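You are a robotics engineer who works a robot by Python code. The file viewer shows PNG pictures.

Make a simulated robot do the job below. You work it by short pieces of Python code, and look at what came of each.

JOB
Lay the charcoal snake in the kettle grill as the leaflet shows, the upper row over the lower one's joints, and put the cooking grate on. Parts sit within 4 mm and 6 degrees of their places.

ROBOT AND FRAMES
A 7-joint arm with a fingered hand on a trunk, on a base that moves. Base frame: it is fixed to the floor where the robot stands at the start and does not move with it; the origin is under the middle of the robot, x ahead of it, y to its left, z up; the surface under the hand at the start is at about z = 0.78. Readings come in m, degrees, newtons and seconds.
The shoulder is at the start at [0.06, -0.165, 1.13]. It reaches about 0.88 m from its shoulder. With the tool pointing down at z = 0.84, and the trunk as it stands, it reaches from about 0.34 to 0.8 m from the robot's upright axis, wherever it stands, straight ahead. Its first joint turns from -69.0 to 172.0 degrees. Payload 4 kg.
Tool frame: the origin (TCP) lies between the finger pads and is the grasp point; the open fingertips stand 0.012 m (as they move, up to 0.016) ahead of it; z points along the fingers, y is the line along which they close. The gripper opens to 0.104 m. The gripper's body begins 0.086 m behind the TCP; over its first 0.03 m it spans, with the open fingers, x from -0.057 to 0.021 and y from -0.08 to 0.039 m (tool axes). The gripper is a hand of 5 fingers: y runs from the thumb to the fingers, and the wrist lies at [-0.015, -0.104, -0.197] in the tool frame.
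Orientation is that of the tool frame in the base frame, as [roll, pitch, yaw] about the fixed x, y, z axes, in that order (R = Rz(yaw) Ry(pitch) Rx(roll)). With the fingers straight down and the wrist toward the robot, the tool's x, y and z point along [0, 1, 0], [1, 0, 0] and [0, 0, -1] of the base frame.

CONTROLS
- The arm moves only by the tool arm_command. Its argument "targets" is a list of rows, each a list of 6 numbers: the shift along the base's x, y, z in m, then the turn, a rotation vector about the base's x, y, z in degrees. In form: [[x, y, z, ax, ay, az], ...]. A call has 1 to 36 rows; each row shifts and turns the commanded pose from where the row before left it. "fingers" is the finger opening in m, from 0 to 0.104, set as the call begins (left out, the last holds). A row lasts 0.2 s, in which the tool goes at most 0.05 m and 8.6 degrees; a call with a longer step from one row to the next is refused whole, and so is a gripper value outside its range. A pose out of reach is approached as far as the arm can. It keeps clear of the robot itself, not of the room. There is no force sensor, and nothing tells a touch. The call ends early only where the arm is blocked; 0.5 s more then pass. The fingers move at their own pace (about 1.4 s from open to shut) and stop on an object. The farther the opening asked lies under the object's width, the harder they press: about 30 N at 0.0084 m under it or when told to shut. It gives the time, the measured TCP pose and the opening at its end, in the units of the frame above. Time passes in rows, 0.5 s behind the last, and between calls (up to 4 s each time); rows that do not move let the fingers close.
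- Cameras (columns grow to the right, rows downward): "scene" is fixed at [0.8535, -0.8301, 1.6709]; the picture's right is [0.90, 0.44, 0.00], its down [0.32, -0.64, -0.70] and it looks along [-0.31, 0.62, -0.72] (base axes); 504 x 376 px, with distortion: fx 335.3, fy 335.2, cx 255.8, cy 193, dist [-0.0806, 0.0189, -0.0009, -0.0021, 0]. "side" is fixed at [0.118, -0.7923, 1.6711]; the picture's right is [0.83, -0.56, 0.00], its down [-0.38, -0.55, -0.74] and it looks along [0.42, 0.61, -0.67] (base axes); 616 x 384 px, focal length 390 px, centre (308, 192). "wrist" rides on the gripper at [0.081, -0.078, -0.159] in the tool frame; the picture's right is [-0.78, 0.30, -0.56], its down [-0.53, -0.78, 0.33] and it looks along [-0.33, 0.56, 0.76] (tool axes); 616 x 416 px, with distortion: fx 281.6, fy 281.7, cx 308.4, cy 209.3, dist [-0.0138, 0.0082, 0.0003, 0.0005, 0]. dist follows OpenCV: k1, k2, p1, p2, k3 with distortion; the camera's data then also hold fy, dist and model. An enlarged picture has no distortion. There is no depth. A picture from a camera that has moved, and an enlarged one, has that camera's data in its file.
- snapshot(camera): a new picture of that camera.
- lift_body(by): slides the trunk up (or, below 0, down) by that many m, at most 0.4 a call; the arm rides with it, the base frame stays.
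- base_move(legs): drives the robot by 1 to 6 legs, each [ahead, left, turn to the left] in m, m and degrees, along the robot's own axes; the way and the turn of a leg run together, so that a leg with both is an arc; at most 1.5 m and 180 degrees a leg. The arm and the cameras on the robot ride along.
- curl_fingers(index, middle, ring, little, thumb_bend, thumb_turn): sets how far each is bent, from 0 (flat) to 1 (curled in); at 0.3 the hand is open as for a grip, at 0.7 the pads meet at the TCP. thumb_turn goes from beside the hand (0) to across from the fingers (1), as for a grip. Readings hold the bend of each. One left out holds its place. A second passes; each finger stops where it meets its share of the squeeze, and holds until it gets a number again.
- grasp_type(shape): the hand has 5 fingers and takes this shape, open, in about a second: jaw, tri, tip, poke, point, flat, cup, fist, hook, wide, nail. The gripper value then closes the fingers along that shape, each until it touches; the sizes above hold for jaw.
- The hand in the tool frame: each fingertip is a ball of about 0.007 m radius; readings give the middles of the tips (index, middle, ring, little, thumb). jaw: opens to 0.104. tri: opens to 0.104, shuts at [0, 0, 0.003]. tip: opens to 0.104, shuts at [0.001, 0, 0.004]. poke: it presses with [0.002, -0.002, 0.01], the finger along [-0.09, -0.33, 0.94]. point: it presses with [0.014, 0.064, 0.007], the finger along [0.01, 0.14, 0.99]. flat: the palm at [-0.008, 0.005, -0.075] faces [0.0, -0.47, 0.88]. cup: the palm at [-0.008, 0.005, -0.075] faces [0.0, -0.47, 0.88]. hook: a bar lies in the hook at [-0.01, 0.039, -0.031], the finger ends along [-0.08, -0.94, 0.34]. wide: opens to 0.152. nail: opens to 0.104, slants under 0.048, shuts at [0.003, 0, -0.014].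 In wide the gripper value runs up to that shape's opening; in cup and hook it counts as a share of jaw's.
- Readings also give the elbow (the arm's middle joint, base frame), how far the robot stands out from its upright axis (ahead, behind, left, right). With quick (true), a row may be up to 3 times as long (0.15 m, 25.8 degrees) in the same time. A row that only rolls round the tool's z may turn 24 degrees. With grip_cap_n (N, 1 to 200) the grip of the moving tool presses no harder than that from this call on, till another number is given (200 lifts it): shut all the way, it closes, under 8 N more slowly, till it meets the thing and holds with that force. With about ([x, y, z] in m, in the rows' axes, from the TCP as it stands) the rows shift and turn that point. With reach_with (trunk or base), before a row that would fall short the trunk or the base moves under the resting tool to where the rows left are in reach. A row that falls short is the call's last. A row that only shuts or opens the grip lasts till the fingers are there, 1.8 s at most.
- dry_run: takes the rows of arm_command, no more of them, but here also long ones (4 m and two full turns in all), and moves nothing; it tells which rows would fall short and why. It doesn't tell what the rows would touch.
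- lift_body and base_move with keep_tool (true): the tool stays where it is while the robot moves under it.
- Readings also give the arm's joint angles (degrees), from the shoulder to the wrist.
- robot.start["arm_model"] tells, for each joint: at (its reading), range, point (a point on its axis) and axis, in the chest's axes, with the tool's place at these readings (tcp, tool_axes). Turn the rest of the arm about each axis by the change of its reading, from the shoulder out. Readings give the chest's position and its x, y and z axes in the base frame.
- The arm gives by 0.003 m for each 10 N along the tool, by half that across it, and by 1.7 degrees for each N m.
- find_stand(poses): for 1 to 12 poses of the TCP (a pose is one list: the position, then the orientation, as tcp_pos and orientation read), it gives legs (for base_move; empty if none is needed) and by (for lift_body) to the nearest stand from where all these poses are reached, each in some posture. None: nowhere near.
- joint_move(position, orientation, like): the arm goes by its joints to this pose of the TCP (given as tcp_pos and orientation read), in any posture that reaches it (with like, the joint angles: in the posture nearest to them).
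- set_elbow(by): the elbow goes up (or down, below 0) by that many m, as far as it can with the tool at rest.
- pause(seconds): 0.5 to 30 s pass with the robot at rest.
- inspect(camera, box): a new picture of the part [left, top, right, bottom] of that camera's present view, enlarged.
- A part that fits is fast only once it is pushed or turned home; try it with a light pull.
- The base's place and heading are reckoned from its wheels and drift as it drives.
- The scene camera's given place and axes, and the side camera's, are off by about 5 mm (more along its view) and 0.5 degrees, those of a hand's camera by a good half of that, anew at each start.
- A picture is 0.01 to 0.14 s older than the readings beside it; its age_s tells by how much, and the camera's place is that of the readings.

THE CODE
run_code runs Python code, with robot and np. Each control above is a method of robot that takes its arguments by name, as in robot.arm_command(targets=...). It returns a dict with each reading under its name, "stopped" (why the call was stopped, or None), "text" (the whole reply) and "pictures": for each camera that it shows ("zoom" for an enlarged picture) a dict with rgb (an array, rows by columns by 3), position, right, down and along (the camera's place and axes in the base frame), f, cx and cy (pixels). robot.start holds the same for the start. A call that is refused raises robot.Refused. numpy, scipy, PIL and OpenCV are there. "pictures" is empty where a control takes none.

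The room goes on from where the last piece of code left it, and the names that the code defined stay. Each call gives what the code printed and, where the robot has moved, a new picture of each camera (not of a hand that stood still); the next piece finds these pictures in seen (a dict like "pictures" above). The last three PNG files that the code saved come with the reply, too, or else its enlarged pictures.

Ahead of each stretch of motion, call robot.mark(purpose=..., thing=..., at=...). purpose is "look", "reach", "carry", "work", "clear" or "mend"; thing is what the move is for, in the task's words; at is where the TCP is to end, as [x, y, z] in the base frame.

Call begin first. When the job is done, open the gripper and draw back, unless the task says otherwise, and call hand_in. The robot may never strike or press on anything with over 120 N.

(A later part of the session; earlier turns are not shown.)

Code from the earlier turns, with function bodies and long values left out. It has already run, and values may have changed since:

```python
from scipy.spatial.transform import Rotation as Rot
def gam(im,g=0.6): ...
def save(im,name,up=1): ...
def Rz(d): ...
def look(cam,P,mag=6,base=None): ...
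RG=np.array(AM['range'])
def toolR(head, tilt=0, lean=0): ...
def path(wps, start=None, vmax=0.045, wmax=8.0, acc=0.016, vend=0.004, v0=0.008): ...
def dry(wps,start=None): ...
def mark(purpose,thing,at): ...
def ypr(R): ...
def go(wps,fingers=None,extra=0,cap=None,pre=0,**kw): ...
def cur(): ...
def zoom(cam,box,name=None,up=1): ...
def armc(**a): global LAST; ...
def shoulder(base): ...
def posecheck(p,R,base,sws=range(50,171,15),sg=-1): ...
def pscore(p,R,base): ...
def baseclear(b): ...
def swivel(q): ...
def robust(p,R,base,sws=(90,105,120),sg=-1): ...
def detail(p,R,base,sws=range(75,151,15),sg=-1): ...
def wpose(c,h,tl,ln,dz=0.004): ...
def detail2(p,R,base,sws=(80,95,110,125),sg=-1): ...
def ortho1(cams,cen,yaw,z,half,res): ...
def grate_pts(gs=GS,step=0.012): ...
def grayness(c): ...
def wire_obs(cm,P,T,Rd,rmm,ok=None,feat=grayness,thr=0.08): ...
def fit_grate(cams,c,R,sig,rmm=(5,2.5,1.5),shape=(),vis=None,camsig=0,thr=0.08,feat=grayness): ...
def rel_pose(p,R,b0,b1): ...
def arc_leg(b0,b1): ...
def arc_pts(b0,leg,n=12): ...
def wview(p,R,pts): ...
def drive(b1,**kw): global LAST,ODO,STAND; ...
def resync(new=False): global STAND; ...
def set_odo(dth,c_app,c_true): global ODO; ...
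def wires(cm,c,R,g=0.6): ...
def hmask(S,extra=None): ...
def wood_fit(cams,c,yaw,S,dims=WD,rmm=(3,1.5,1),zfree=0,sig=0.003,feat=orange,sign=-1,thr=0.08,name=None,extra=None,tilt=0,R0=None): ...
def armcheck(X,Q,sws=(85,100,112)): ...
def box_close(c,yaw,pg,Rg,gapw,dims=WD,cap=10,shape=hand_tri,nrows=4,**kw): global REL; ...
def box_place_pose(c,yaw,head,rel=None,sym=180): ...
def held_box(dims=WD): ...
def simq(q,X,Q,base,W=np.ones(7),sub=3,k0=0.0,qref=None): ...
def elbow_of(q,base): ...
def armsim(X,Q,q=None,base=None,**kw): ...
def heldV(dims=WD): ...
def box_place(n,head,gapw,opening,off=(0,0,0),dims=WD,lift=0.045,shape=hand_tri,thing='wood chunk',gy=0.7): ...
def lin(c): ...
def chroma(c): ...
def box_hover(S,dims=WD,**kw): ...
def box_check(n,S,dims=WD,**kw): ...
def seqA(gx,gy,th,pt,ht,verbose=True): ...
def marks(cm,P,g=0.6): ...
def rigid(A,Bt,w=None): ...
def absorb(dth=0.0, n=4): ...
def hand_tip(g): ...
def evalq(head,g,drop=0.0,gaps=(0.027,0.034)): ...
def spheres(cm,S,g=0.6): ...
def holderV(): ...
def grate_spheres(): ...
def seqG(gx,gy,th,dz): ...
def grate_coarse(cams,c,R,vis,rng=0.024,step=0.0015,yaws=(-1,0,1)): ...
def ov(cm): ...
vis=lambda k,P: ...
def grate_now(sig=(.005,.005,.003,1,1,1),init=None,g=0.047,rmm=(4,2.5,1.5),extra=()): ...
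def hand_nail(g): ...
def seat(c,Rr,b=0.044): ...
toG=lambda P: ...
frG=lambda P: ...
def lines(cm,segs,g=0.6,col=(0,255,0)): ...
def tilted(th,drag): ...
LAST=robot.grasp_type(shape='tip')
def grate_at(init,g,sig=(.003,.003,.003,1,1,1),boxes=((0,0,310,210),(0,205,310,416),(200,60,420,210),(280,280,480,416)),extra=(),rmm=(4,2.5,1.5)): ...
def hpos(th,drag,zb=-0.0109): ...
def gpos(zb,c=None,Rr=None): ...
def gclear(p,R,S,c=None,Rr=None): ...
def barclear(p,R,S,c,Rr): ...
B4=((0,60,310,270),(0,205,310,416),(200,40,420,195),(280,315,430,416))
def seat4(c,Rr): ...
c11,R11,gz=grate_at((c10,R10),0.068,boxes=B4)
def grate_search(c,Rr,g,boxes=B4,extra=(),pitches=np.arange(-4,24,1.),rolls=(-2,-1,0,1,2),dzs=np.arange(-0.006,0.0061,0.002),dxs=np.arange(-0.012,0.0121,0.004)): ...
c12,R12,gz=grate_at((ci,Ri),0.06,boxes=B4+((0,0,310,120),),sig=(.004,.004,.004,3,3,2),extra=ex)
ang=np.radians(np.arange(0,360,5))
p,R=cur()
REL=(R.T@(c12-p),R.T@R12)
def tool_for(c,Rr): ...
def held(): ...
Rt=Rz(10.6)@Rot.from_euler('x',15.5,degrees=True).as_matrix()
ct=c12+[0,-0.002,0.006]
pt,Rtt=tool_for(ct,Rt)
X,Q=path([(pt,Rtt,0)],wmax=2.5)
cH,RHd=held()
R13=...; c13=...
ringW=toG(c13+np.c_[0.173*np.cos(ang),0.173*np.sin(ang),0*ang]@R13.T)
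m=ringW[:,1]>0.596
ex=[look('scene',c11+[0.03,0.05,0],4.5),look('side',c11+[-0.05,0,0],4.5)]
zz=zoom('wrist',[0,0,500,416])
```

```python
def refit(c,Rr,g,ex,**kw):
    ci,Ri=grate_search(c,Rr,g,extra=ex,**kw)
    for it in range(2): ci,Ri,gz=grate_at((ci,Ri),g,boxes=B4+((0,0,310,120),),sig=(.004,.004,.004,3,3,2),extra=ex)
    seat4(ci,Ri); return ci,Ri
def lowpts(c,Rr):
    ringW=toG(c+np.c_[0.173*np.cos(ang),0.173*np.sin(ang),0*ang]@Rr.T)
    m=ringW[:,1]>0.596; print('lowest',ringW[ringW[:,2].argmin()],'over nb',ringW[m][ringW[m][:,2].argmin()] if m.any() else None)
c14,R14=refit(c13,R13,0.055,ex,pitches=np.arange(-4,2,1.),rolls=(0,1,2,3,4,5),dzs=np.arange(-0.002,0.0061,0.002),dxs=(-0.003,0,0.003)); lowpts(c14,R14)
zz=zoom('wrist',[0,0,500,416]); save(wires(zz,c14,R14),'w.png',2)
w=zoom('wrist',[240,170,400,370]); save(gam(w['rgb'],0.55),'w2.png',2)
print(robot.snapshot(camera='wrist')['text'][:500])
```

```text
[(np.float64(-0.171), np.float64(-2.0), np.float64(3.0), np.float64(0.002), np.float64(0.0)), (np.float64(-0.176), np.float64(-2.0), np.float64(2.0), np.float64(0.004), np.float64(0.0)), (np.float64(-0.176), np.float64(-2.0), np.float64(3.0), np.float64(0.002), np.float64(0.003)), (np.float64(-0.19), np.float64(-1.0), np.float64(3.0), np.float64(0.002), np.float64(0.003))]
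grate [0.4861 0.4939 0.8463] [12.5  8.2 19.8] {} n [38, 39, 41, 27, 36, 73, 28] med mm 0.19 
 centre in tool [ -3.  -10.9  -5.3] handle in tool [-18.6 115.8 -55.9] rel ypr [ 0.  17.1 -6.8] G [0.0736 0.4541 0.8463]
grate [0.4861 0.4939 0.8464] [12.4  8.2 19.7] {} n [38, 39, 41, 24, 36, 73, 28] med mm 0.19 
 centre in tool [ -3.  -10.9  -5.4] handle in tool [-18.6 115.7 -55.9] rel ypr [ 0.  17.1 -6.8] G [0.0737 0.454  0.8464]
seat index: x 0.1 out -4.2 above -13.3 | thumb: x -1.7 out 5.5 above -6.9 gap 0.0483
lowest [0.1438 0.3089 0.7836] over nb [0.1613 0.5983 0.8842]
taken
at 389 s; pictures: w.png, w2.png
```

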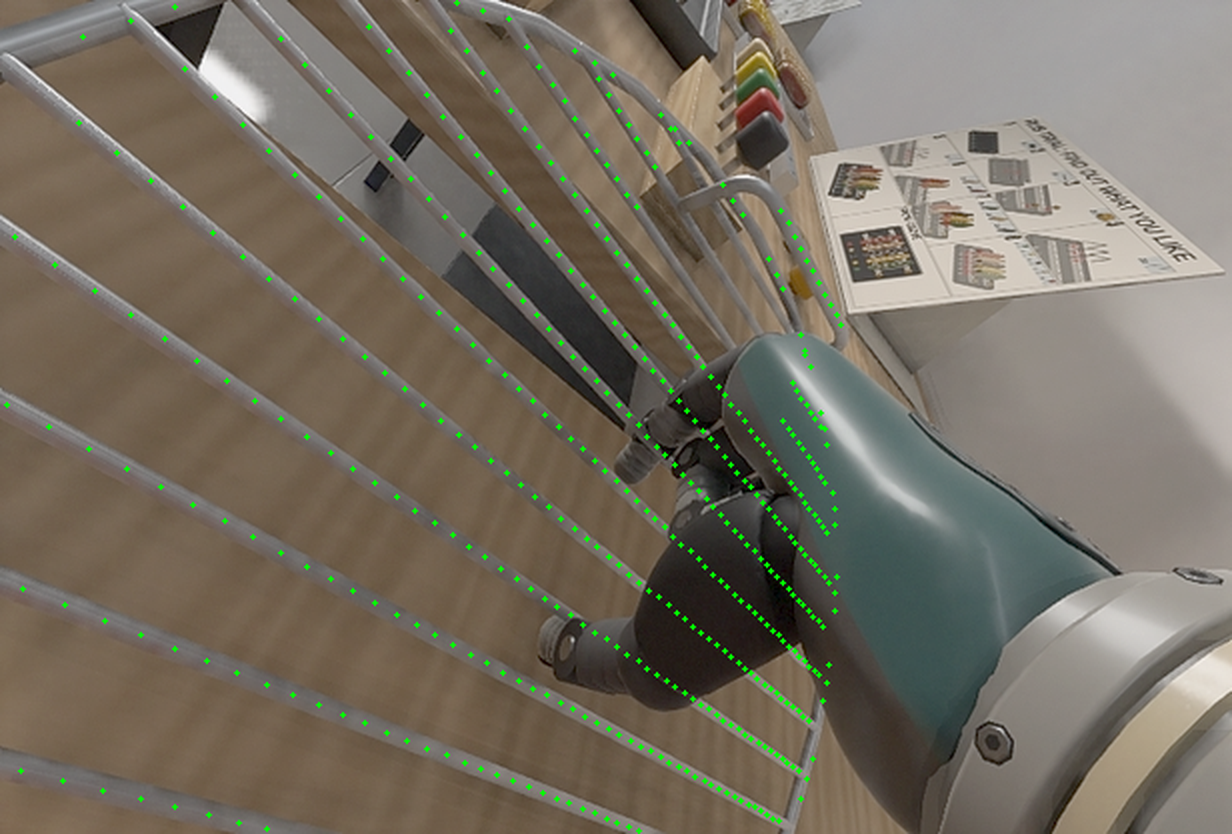

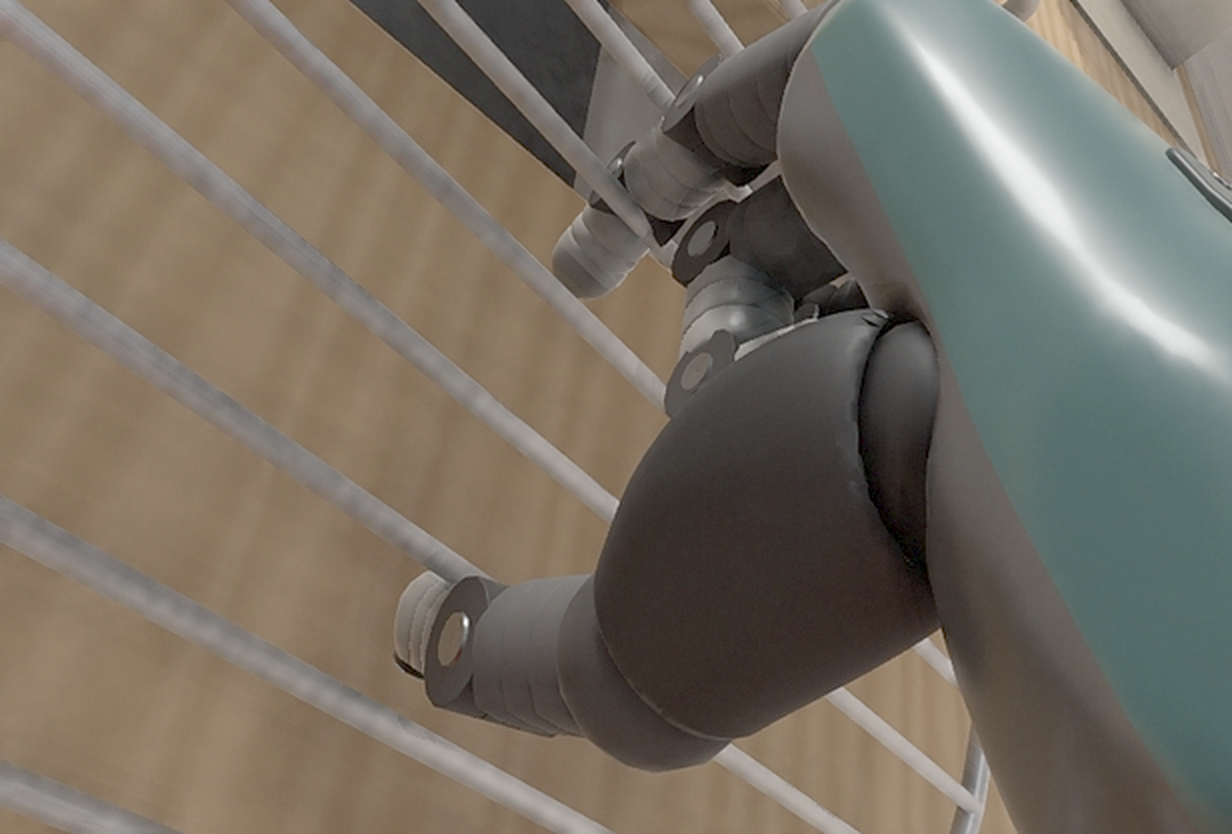

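```python
p,R=cur()
Rprop=Rz(10.7)@Rot.from_euler('x',14.4,degrees=True).as_matrix(); cprop=np.array([0.4840,0.4955,0.8243])
# wanted hand relative to the grate: rel pitch 8.5, rel roll -5.5
def relR(pitch,roll): return Rot.from_euler('ZYX',[0,pitch,roll],degrees=True).as_matrix()
print(ypr(R.T@R14@toolR(90)))
Rh=Rprop@toolR(90)@relR(8.5,-5.5).T; print(ypr(Rh.T@Rprop@toolR(90)))
pin=np.array([0,0,-0.0075])                       # pinch middle in the tool
pinG=R14.T@(p+R@pin-c14); print('pinch in grate',pinG*1000)
pa=cprop+Rprop@pinG-Rh@pin; print((pa-p)*1000,np.degrees(Rot.from_matrix(Rh@R.T).as_rotvec()))
X,Q=path([(pa,Rh,0)],vmax=0.007,wmax=1.5,v0=0.003,vend=0.002); print(len(X),armsim(X,Q))
mark('mend','cooking grate',pa)
go([(pa,Rh,0)],vmax=0.007,wmax=1.5,v0=0.003,vend=0.002)
print(LAST['clock'],LAST['tcp_pos'],LAST['finger_gap'],LAST['fingertips'])
ex=[look('scene',c11+[0.03,0.05,0],4.5),look('side',c11+[-0.05,0,0],4.5)]
c15,R15=refit(cprop,Rprop,0.055,ex,pitches=np.arange(-2,4,1.),rolls=(-1,0,1,2),dzs=np.arange(-0.002,0.0041,0.002),dxs=(-0.003,0,0.003)); lowpts(c15,R15)
zz=zoom('wrist',[0,0,500,416]); save(wires(zz,c15,R15),'w.png',2); save(wires(ex[0],c15,R15),'sc.png',2)
```

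```text
[ 0.  17.1 -6.8]
[-0.   8.5 -5.5]
pinch in grate [-3.524  10.9798 -0.1828]
[ -2.3479   1.4538 -23.6034] [-3.9183 -0.5269  0.1319]
5 arm clear 33 at 0, margin 39 (j5), sw 85..87 end 87, q [58.0, 22.0, -91.0, 57.0, 122.0, -38.0, -88.0]
390.2 [0.4853, 0.5003, 0.8206] 0.0474 [[-0.0009, 0.0308, 0.0022], [-0.0091, -0.0023, -0.0576], [-0.0253, -0.0046, -0.065], [-0.037, -0.0057, -0.0707], [-0.0002, -0.0364, 0.0025]]
[(np.float64(-0.151), np.float64(1.0), np.float64(0.0), np.float64(0.002), np.float64(0.0)), (np.float64(-0.158), np.float64(1.0), np.float64(-1.0), np.float64(0.004), np.float64(0.0)), (np.float64(-0.164), np.float64(0.0), np.float64(-1.0), np.float64(0.004), np.float64(0.0)), (np.float64(-0.178), np.float64(1.0), np.float64(0.0), np.float64(0.002), np.float64(0.003))]
grate [0.4849 0.495  0.8267] [ 9.7  0.  14. ] {} n [45, 38, 26, 18, 39, 63, 56] med mm 0.41 
 centre in tool [ -4.3 -11.4  -8.3] handle in tool [-13.7 116.7 -56.8] rel ypr [ 1.   8.4 -5. ] G [0.0727 0.4553 0.8267]
grate [0.4849 0.495  0.8267] [ 9.7  0.  14. ] {} n [45, 38, 27, 18, 39, 63, 56] med mm 0.41 
 centre in tool [ -4.4 -11.3  -8.3] handle in tool [-13.7 116.7 -56.8] rel ypr [ 0.9  8.4 -5. ] G [0.0727 0.4553 0.8267]
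seat index: x -2.6 out -3.1 above -15.7 | thumb: x -2.1 out 4.0 above -10.1 gap 0.0474
lowest [0.0707 0.2875 0.7849] over nb [0.1609 0.5997 0.8628]
at 390 s; pictures: scene, wrist, side, w.png, sc.png
```

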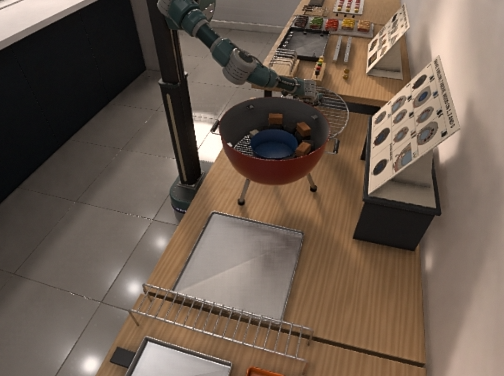

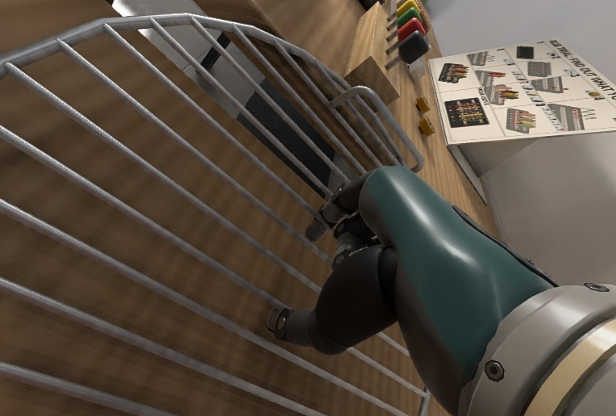

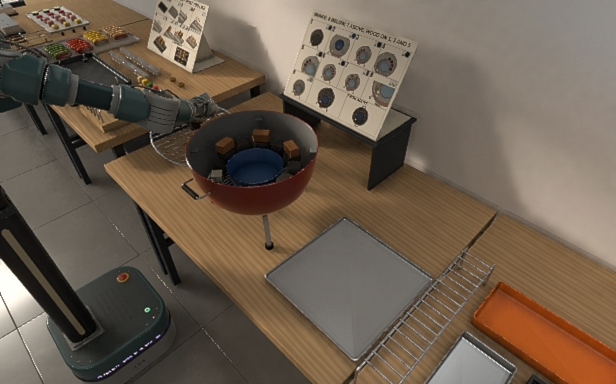

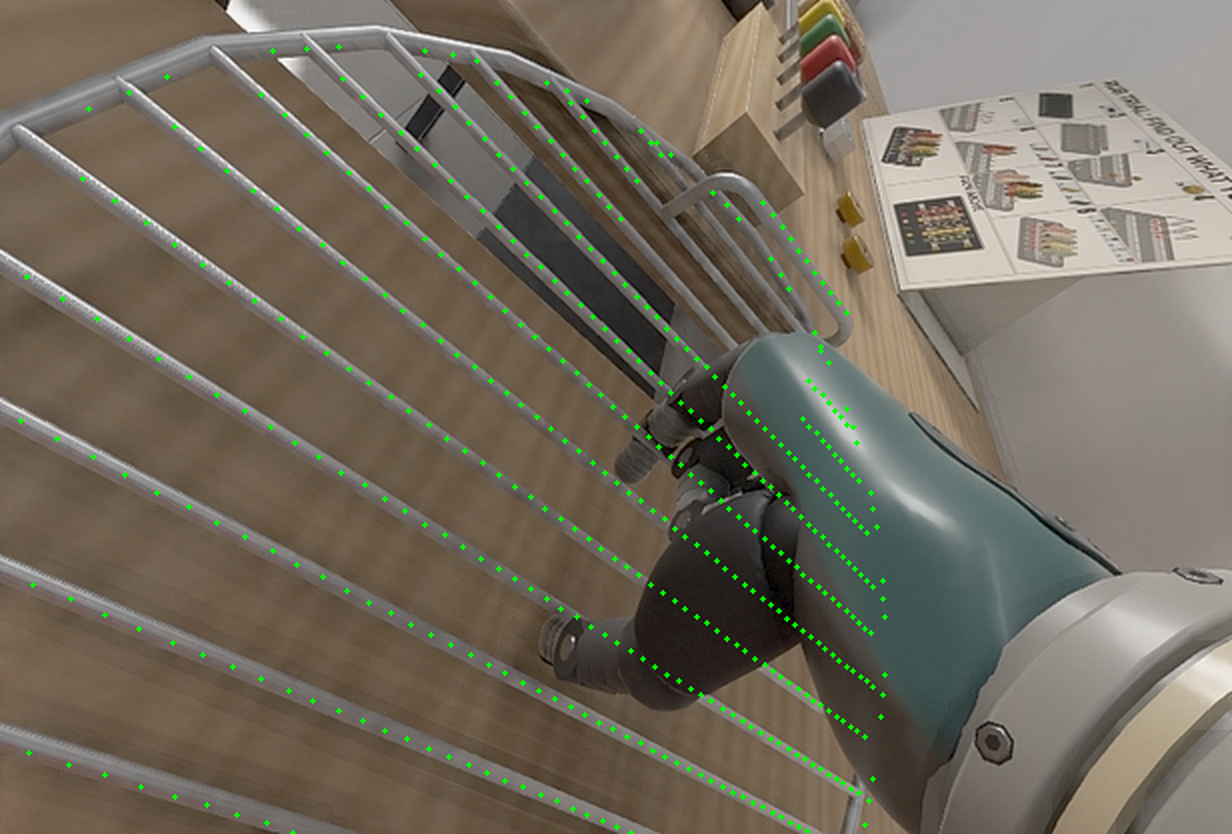

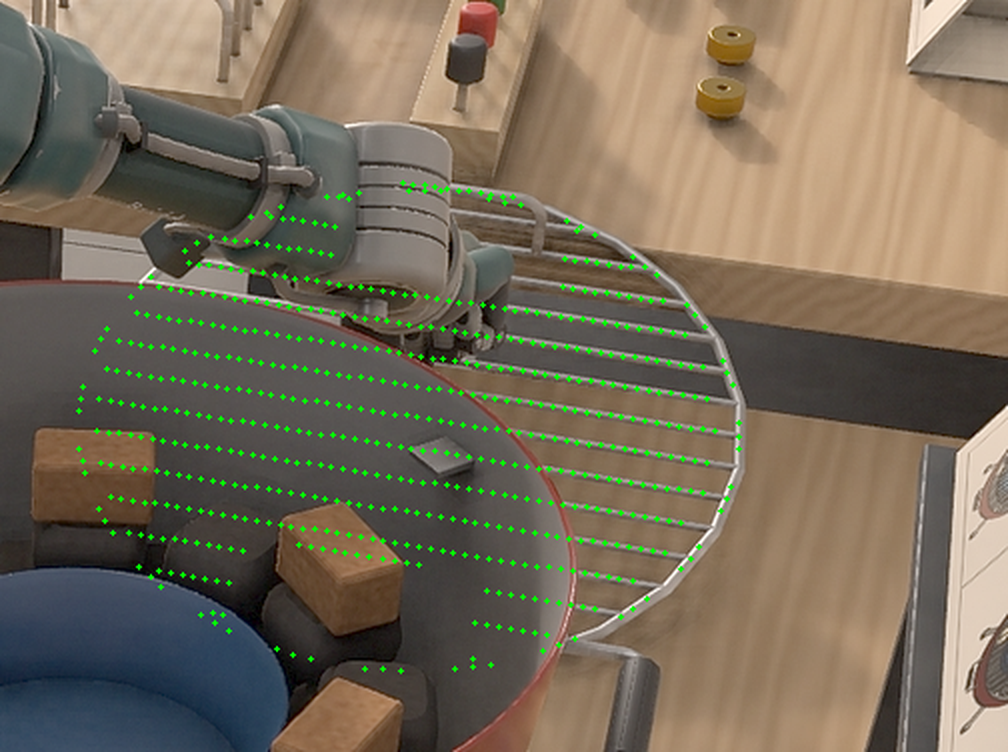

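```python
B5=B4+((0,0,310,120),)
c15,R15,gz=grate_at((c15,R15),0.055,boxes=B5,sig=(.006,.006,.006,3,3,2)); seat4(c15,R15); lowpts(c15,R15)
p,R=cur()
pb=p+Rprop[:,0]*0.0145+Rprop[:,2]*0.002
mark('mend','cooking grate',pb)
go([(pb,R,0)],fingers=0.070,pre=2,vmax=0.005,v0=0.003,vend=0.003)
print(LAST['clock'],LAST['tcp_pos'],LAST['finger_gap'],LAST['fingertips'])
c16,R16,gz=grate_at((cprop,Rprop),0.07,boxes=B5,sig=(.006,.006,.006,3,3,2),rmm=(5,4,2.5,1.5)); seat4(c16,R16); lowpts(c16,R16)
ex=[look('scene',c11+[0.03,0.05,0],4.5),look('side',c11+[-0.05,0,0],4.5)]
zz=zoom('wrist',[0,0,500,416]); save(wires(zz,c16,R16),'w.png',2); save(wires(ex[0],c16,R16),'sc.png',2)
```

```text
grate [0.4822 0.4958 0.8237] [ 9.9  0.7 14.7] {} n [44, 41, 33, 19, 44] med mm 0.06 
 centre in tool [ -1.4 -10.5  -5.6] handle in tool [-11.3 116.9 -55.7] rel ypr [ 0.9  9.1 -5.8] G [0.0701 0.4566 0.8237]
seat index: x 0.2 out -3.7 above -13.1 | thumb: x 0.5 out 4.6 above -6.6 gap 0.0474
lowest [0.0833 0.2898 0.7797] over nb [0.1583 0.6008 0.8608]
392.5 [0.499, 0.5034, 0.8225] 0.0687 [[0.0003, 0.0418, 0.0035], [-0.0084, -0.0045, -0.0473], [-0.0248, -0.0071, -0.0552], [-0.0363, -0.0083, -0.0614], [0.0003, -0.0417, 0.0028]]
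grate [0.4829 0.4963 0.8241] [ 9.8  0.4 14.4] {} n [47, 42, 34, 22, 43] med mm 0.07 
 centre in tool [12.5 -9.9 -5.9] handle in tool [  2.7 117.7 -55.3] rel ypr [ 0.9  8.9 -5.5] G [0.071  0.457  0.8241]
seat index: x 12.6 out 7.0 above -13.5 | thumb: x 13.9 out 10.0 above -4.7 gap 0.0687
lowest [0.0689 0.2895 0.781 ] over nb [0.1592 0.6012 0.8608]
at 393 s; pictures: scene, wrist, side, w.png, sc.png
```

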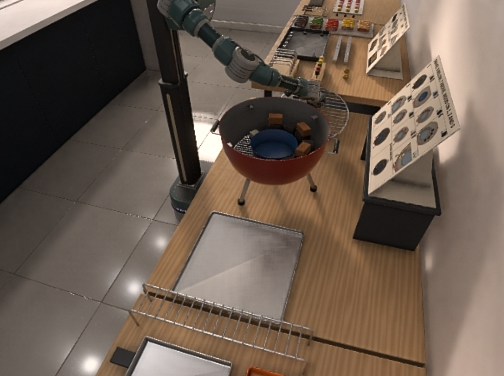

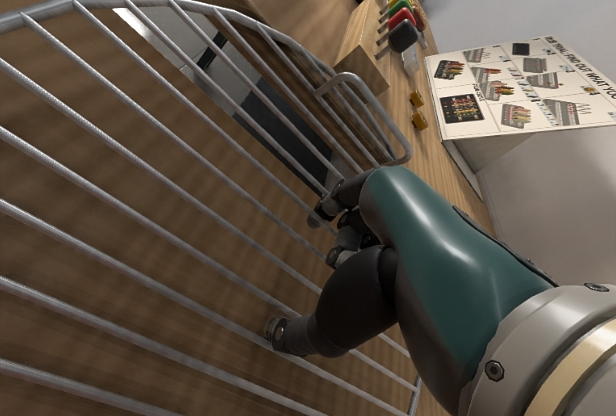

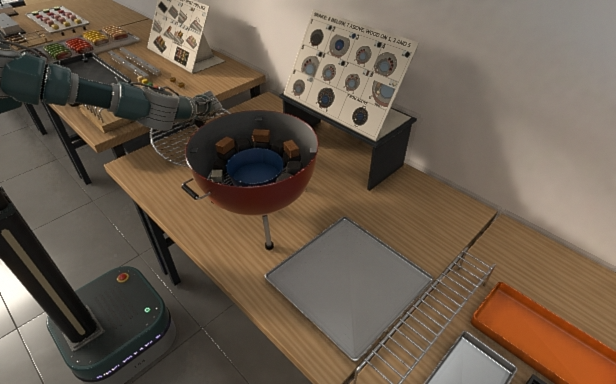

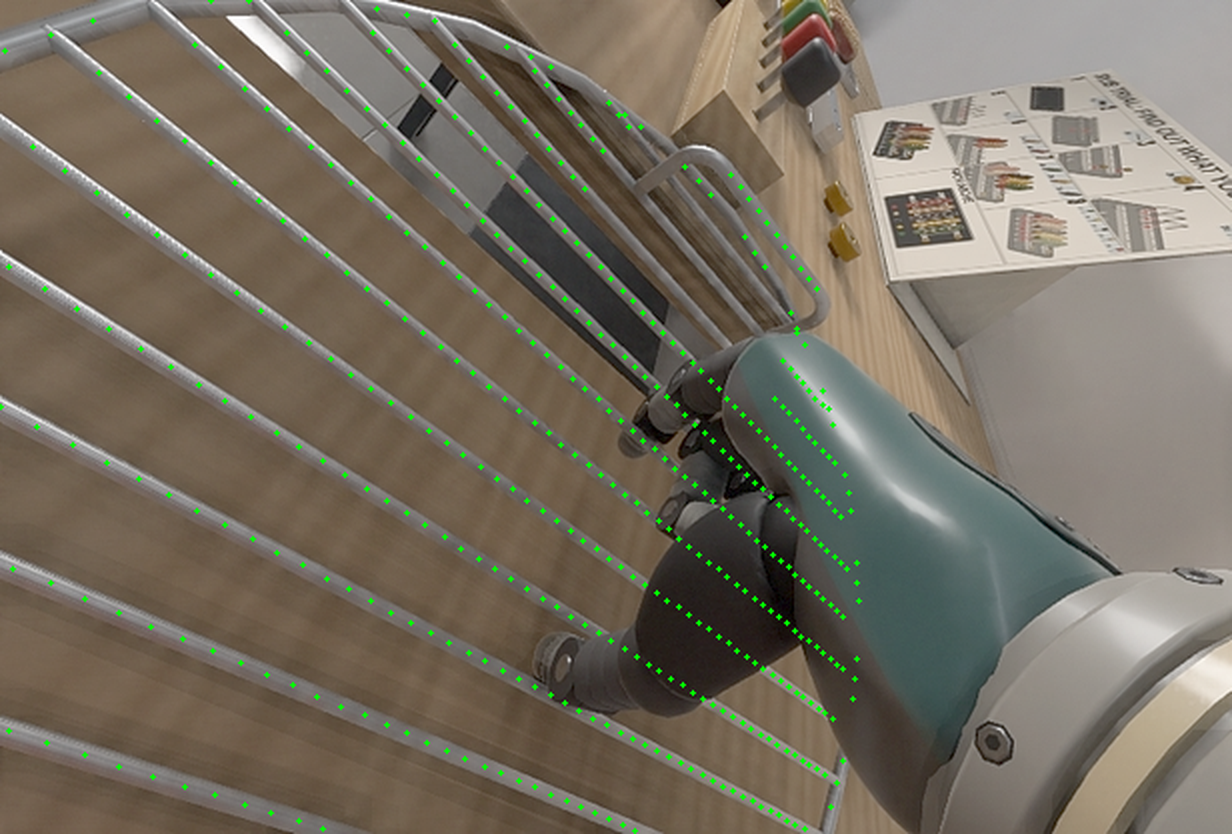

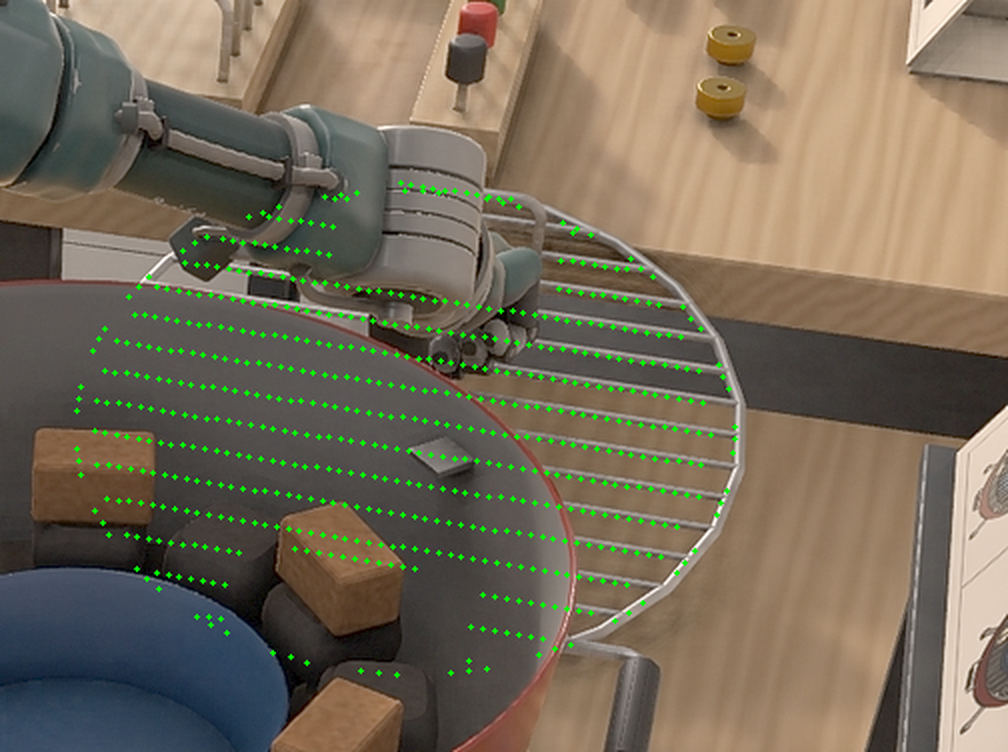

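```python
p,R=cur(); mark('reach','cooking grate',p+[0,0,-0.0015])
armc(targets=[[0,0,-0.0015,0,0,0],[0]*6,[0]*6,[0]*6],fingers=0.0,grip_cap_n=30)
print(LAST['clock'],LAST['finger_gap'],LAST['fingertips'],LAST['bend'])
c17,R17,gz=grate_at((c16,R16),0.055,boxes=B5,sig=(.006,.006,.006,3,3,2),rmm=(5,4,2.5,1.5)); seat4(c17,R17); lowpts(c17,R17)
p,R=cur(); 
for x_ in (-0.042,-0.028):
    # bar +1 and bar 0 in the tool frame at the little / ring finger
    out=[]
    for yb in (0.022,0.0):
        A=R.T@(c17+R17@[0,yb,0.0011]-p); D=R.T@R17[:,0]; out.append(((A+D*(x_-A[0])/D[0])*1000).round(1))
    print(out)
zz=zoom('wrist',[0,0,500,416]); save(wires(zz,c17,R17),'w.png',2)
```

```text
394.6 0.0482 [[0.0049, 0.03, 0.0022], [-0.009, -0.0023, -0.0577], [-0.025, -0.0055, -0.0656], [-0.0372, -0.0066, -0.0702], [0.0013, -0.036, 0.0029]] [0.54, 1.0, 1.0, 1.0, 0.55, 1.0]
grate [0.4822 0.4948 0.825 ] [13.8 -1.2 14.6] {} n [40, 40, 27, 18, 36] med mm 0.07 
 centre in tool [ 13.1 -11.   -8.5] handle in tool [ 13.3 116.3 -60. ] rel ypr [-3.3  7.9 -6.3] G [0.0699 0.4556 0.825 ]
seat index: x 11.9 out -4.8 above -14.7 | thumb: x 11.8 out 4.6 above -8.1 gap 0.0482
lowest [0.0657 0.2883 0.7812] over nb [0.1601 0.5983 0.8628]
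[array([-42. ,  14. ,  -4.3]), array([-42. ,  -7.9,  -2. ])]
[array([-28. ,  13.2,  -6.2]), array([-28. ,  -8.7,  -3.9])]
at 395 s; pictures: scene, wrist, side, w.png
```

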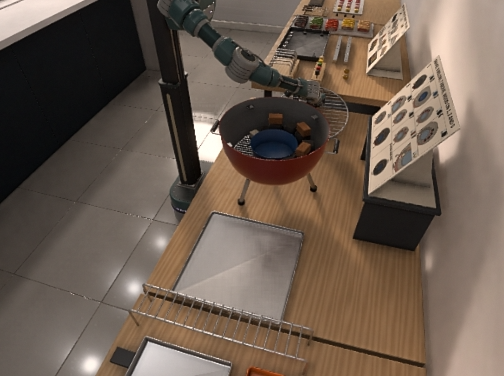

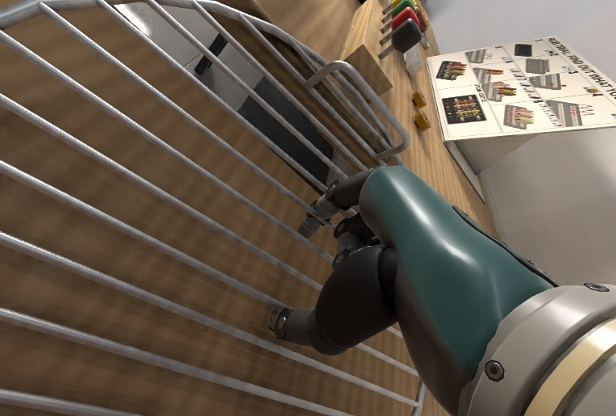

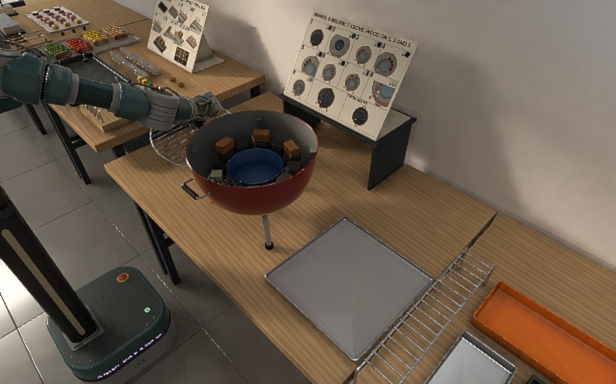

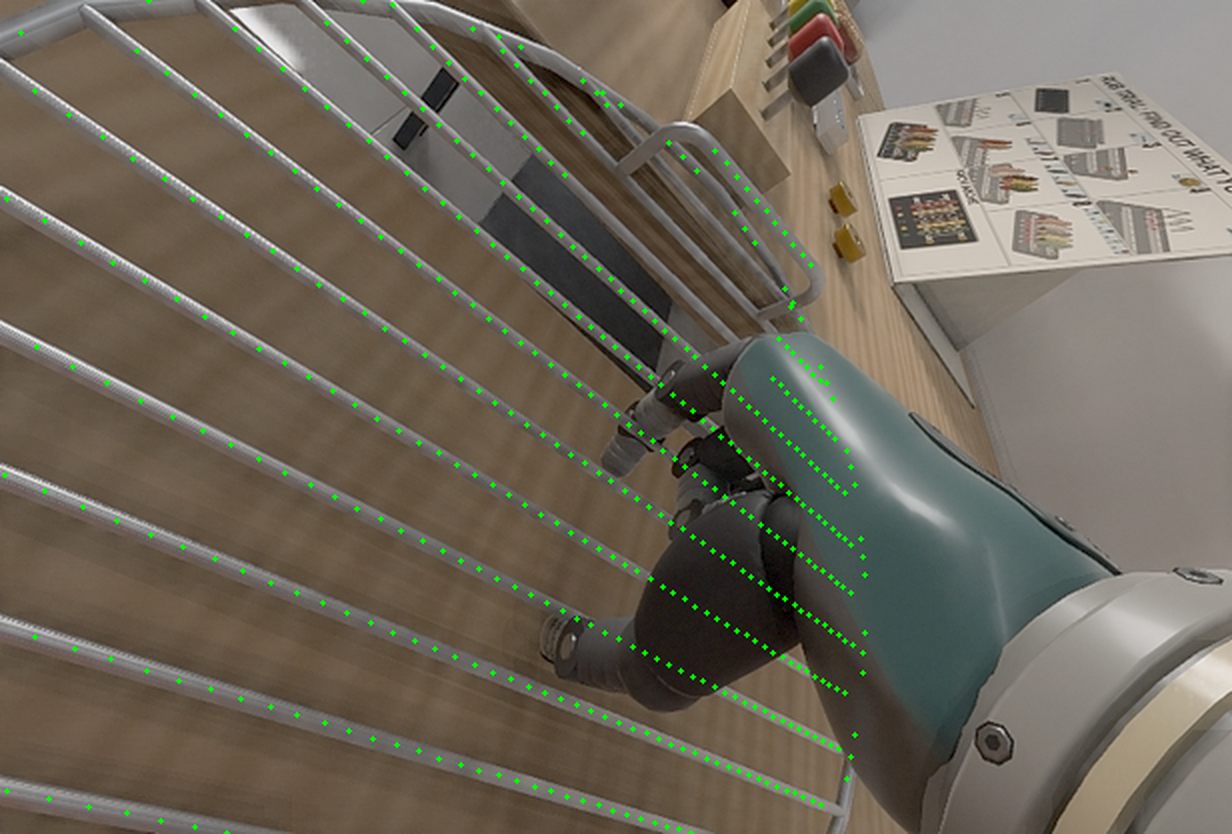

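```python
LAST=robot.curl_fingers(little=0.70)
print(LAST['clock'],LAST['finger_gap'],LAST['fingertips'],LAST['bend'],LAST.get('shape'),LAST['stopped'])
c18,R18,gz=grate_at((c17,R17),0.055,boxes=B5,sig=(.006,.006,.006,3,3,2),rmm=(5,4,2.5,1.5)); seat4(c18,R18); lowpts(c18,R18)
def stop_seat(c,Rr):
    p,R=cur(); t=Rr.T@(p+R@np.array(LAST['fingertips'][3])-c); print('little in grate',(t*1000).round(1),'to bar+1',((t-[0,0.022,0.0011])[1:]*1000).round(1))
stop_seat(c18,R18)
zz=zoom('wrist',[0,0,500,416]); save(wires(zz,c18,R18),'w.png',2)
zs=look('scene',cur()[0]+[0.03,0,0.02],8); save(gam(zs['rgb'],0.55),'sc.png',2)
print(LAST['text'][:700])
```

```text
395.6 0.0511 [[0.0022, 0.0287, 0.002], [-0.009, -0.0023, -0.0577], [-0.0248, -0.0041, -0.0648], [-0.0362, -0.0057, -0.0523], [0.0025, -0.0368, 0.0027]] [0.54, 1.0, 1.0, 0.9, 0.55, 0.99] fingers None
grate [0.4815 0.4945 0.8249] [10.4 -0.8 15. ] {} n [44, 42, 31, 17, 43] med mm 0.07 
 centre in tool [ 13.8 -11.1  -8.6] handle in tool [  6.5 116.1 -59.6] rel ypr [ 0.2  7.7 -6.2] G [0.0692 0.4555 0.8249]
seat index: x 12.8 out -5.4 above -14.2 | thumb: x 12.8 out 4.6 above -7.9 gap 0.0511
lowest [0.0548 0.289  0.7801] over nb [-0.0179  0.6002  0.8624]
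little in grate [43.7 10.9 49.2] to bar+1 [-11.1  48.1]
clock: 395.6
tcp_pos: [0.4988, 0.5021, 0.8218]
orientation: [171.3, 8.6, -170.3]
finger_gap: 0.0511
shape: fingers
bend: [0.54, 1.0, 1.0, 0.9, 0.55, 0.99]
fingertips: [[0.0022, 0.0287, 0.002], [-0.009, -0.0023, -0.0577], [-0.0248, -0.0041, -0.0648], [-0.0362, -0.0057, -0.0523], [0.0025, -0.0368, 0.0027]]
joint angles: [59.4, 19.4, -91.5, 52.8, 124.5, -38.8, -90.0]
elbow: [0.3046, 0.173, 1.151]
trunk travel left (down, up): [-0.811, 0.099]
robot x, y, heading: [-0.0809, 0.3672, 10.2]
stands out: [0.652, 0.24, 0.24, 0.329]
chest position: [-0.0765, 0.3664, 1.3165]
chest axes: [[0.9843, 0.1763, -0.0038], [-0.1763, 0.9843, 0.0017], [0.004, -0.001, 1.0]]
at 396 s; pictures: scene, wrist, side, w.png, sc.png
```

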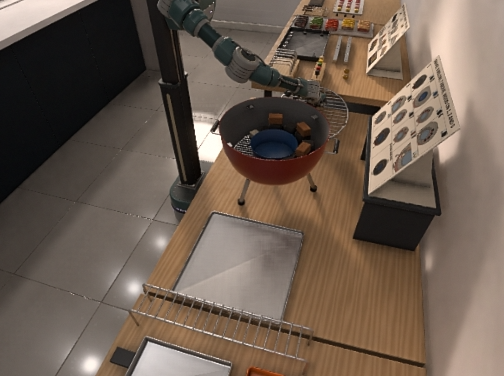

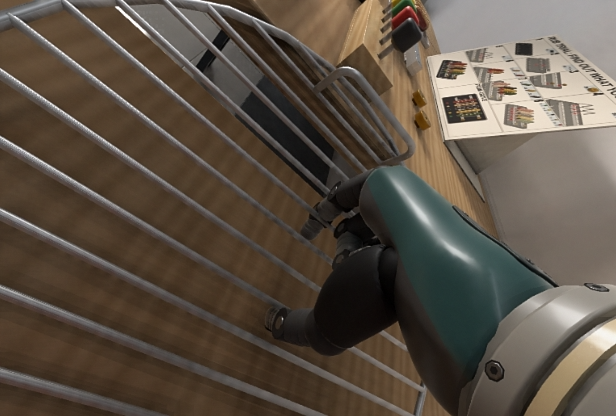

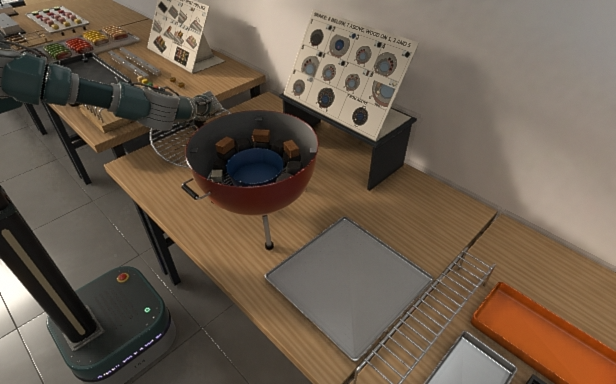

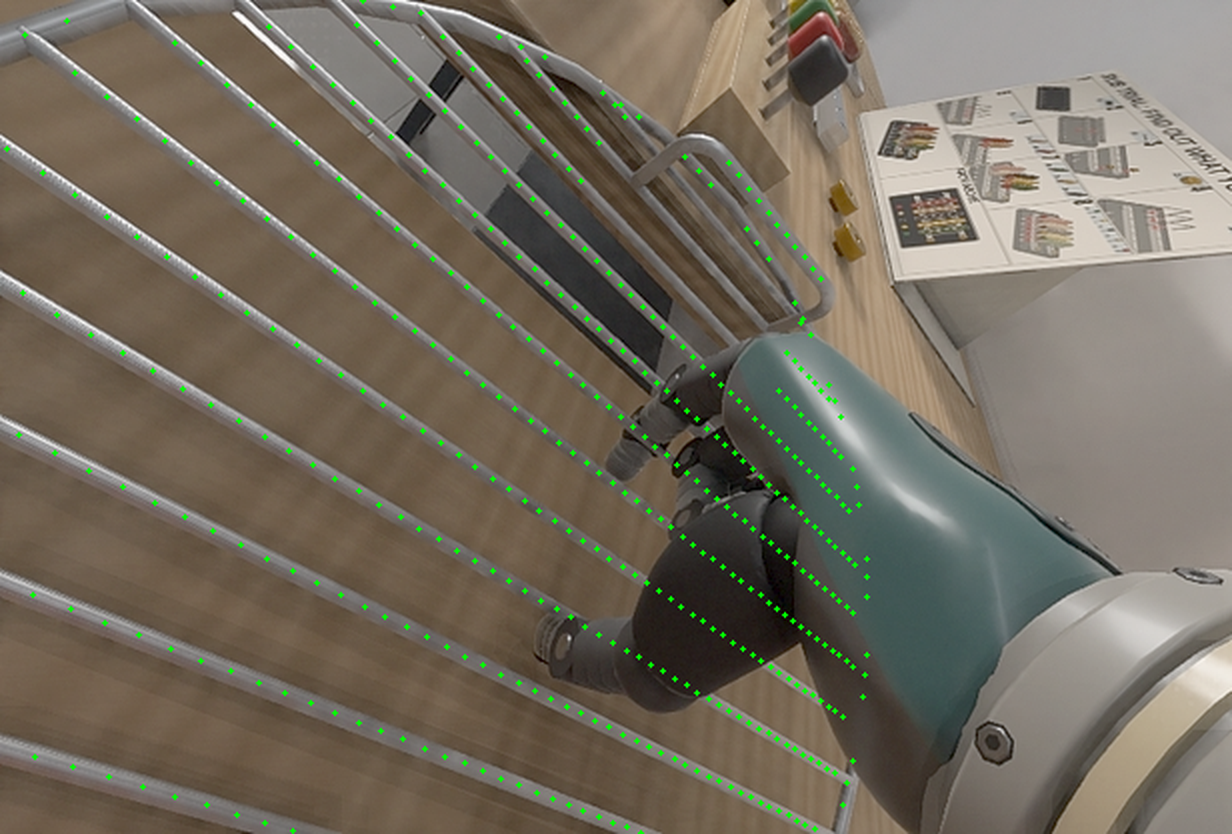

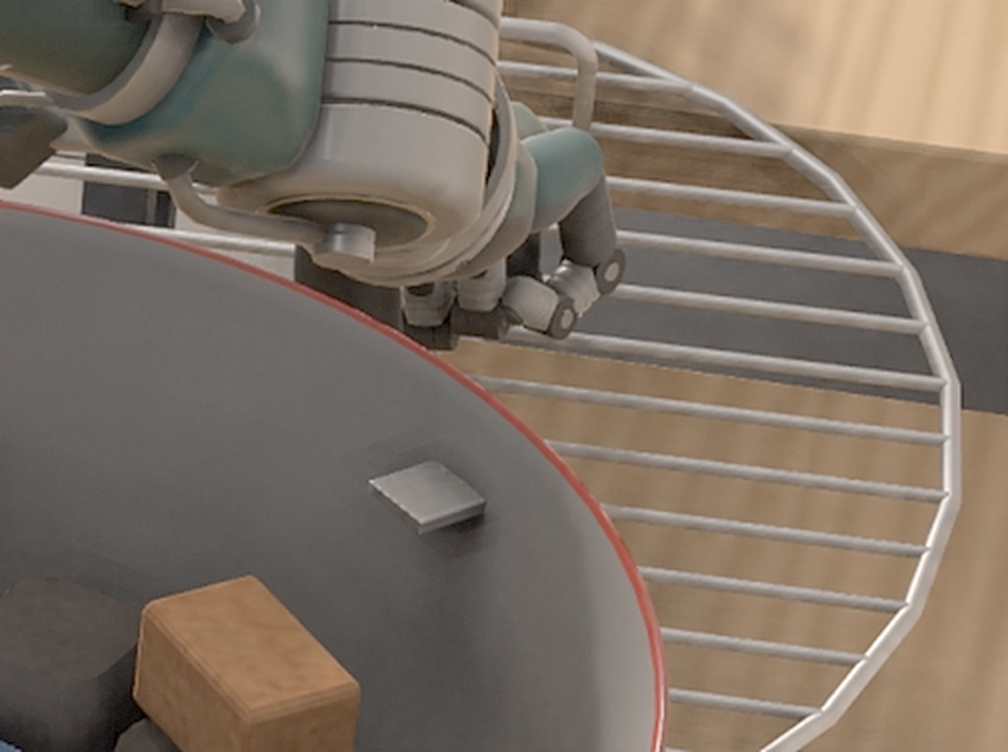

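```python
LAST=robot.curl_fingers(little=0.70)
print(LAST['clock'],LAST['finger_gap'],LAST['fingertips'],LAST['bend'],LAST.get('shape'),LAST['stopped'])
c18,R18,gz=grate_at((c18,R18),0.055,boxes=B5,sig=(.006,.006,.006,3,3,2),rmm=(5,4,2.5,1.5)); seat4(c18,R18); lowpts(c18,R18); stop_seat(c18,R18)
zs=look('scene',cur()[0]+[0.03,0,0.02],8); save(gam(zs['rgb'],0.55),'sc.png',2)
```

```text
396.5 0.0511 [[0.0022, 0.0287, 0.002], [-0.009, -0.0023, -0.0577], [-0.0246, -0.0037, -0.0654], [-0.0365, -0.0071, -0.0417], [0.0025, -0.0368, 0.0027]] [0.54, 1.0, 1.0, 0.85, 0.55, 0.99] fingers None
grate [0.4818 0.4946 0.825 ] [10.4 -0.8 15. ] {} n [44, 42, 31, 17, 42] med mm 0.07 
 centre in tool [ 13.5 -11.1  -8.6] handle in tool [  6.3 116.1 -59.6] rel ypr [ 0.1  7.8 -6.1] G [0.0696 0.4555 0.825 ]
seat index: x 12.5 out -5.4 above -14.3 | thumb: x 12.4 out 4.6 above -8.0 gap 0.0511
lowest [0.0553 0.289  0.7803] over nb [-0.0176  0.6001  0.8624]
little in grate [45.   8.3 38.9] to bar+1 [-13.7  37.8]
at 397 s; pictures: scene, wrist, side, sc.png
```

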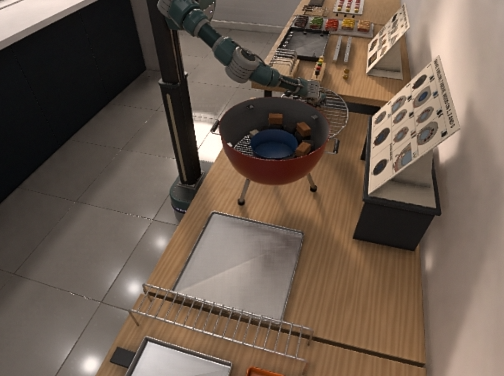

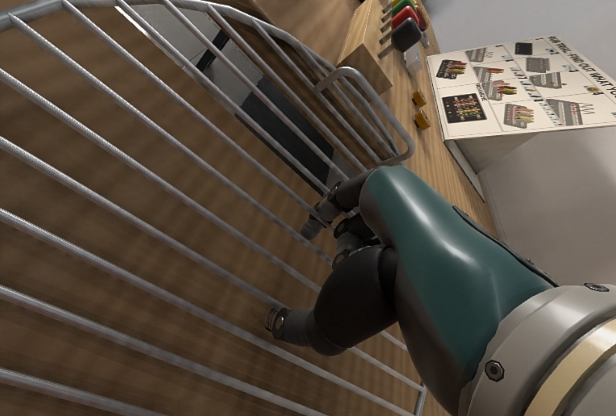

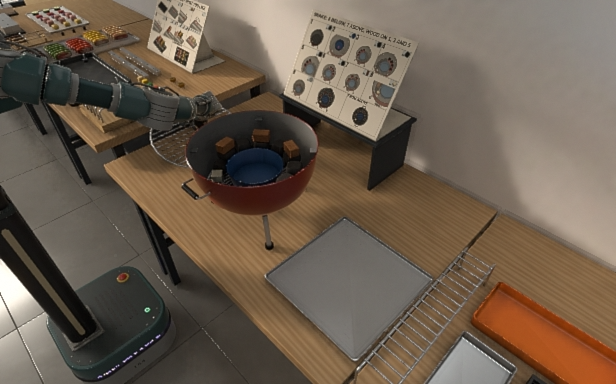

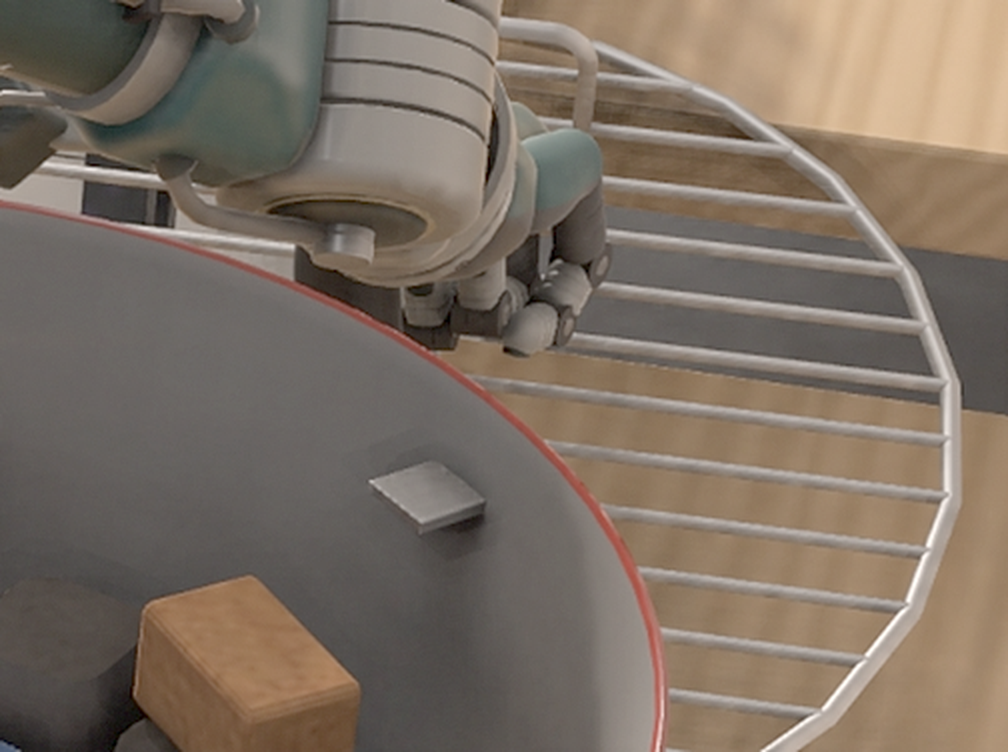

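```python
for it in range(4):
    LAST=robot.curl_fingers(little=0.70)
    print(LAST['clock'],LAST['finger_gap'],LAST['fingertips'],LAST['bend'])
    if LAST['bend'][3]<=0.715: break
c18,R18,gz=grate_at((c18,R18),0.055,boxes=B5,sig=(.006,.006,.006,3,3,2),rmm=(5,4,2.5,1.5)); seat4(c18,R18); lowpts(c18,R18); stop_seat(c18,R18)
zs=look('scene',cur()[0]+[0.03,0,0.02],8); save(gam(zs['rgb'],0.55),'sc.png',2)
```

```text
397.4 0.0511 [[0.0022, 0.0287, 0.002], [-0.009, -0.0023, -0.0577], [-0.0246, -0.0037, -0.0654], [-0.0354, -0.0053, -0.0303], [0.0025, -0.0368, 0.0027]] [0.54, 1.0, 1.0, 0.8, 0.55, 0.99]
398.3 0.0511 [[0.0022, 0.0287, 0.002], [-0.009, -0.0023, -0.0577], [-0.0246, -0.0037, -0.0654], [-0.0386, 0.0007, -0.0197], [0.0025, -0.0368, 0.0027]] [0.54, 1.0, 1.0, 0.75, 0.55, 0.99]
399.2 0.0511 [[0.0022, 0.0287, 0.002], [-0.009, -0.0023, -0.0577], [-0.0246, -0.0037, -0.0654], [-0.0413, 0.007, -0.0138], [0.0025, -0.0368, 0.0027]] [0.54, 1.0, 1.0, 0.71, 0.55, 0.99]
grate [0.4818 0.4946 0.825 ] [10.4 -0.8 15. ] {} n [44, 42, 33, 17, 42] med mm 0.07 
 centre in tool [ 13.5 -11.1  -8.6] handle in tool [  6.2 116.2 -59.6] rel ypr [ 0.1  7.8 -6.1] G [0.0695 0.4555 0.825 ]
seat index: x 12.5 out -5.4 above -14.3 | thumb: x 12.5 out 4.6 above -8.0 gap 0.0511
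lowest [0.0552 0.289  0.7803] over nb [-0.0176  0.6002  0.8624]
little in grate [53.6 19.4 10.5] to bar+1 [-2.6  9.4]
at 399 s; pictures: scene, wrist, side, sc.png
```

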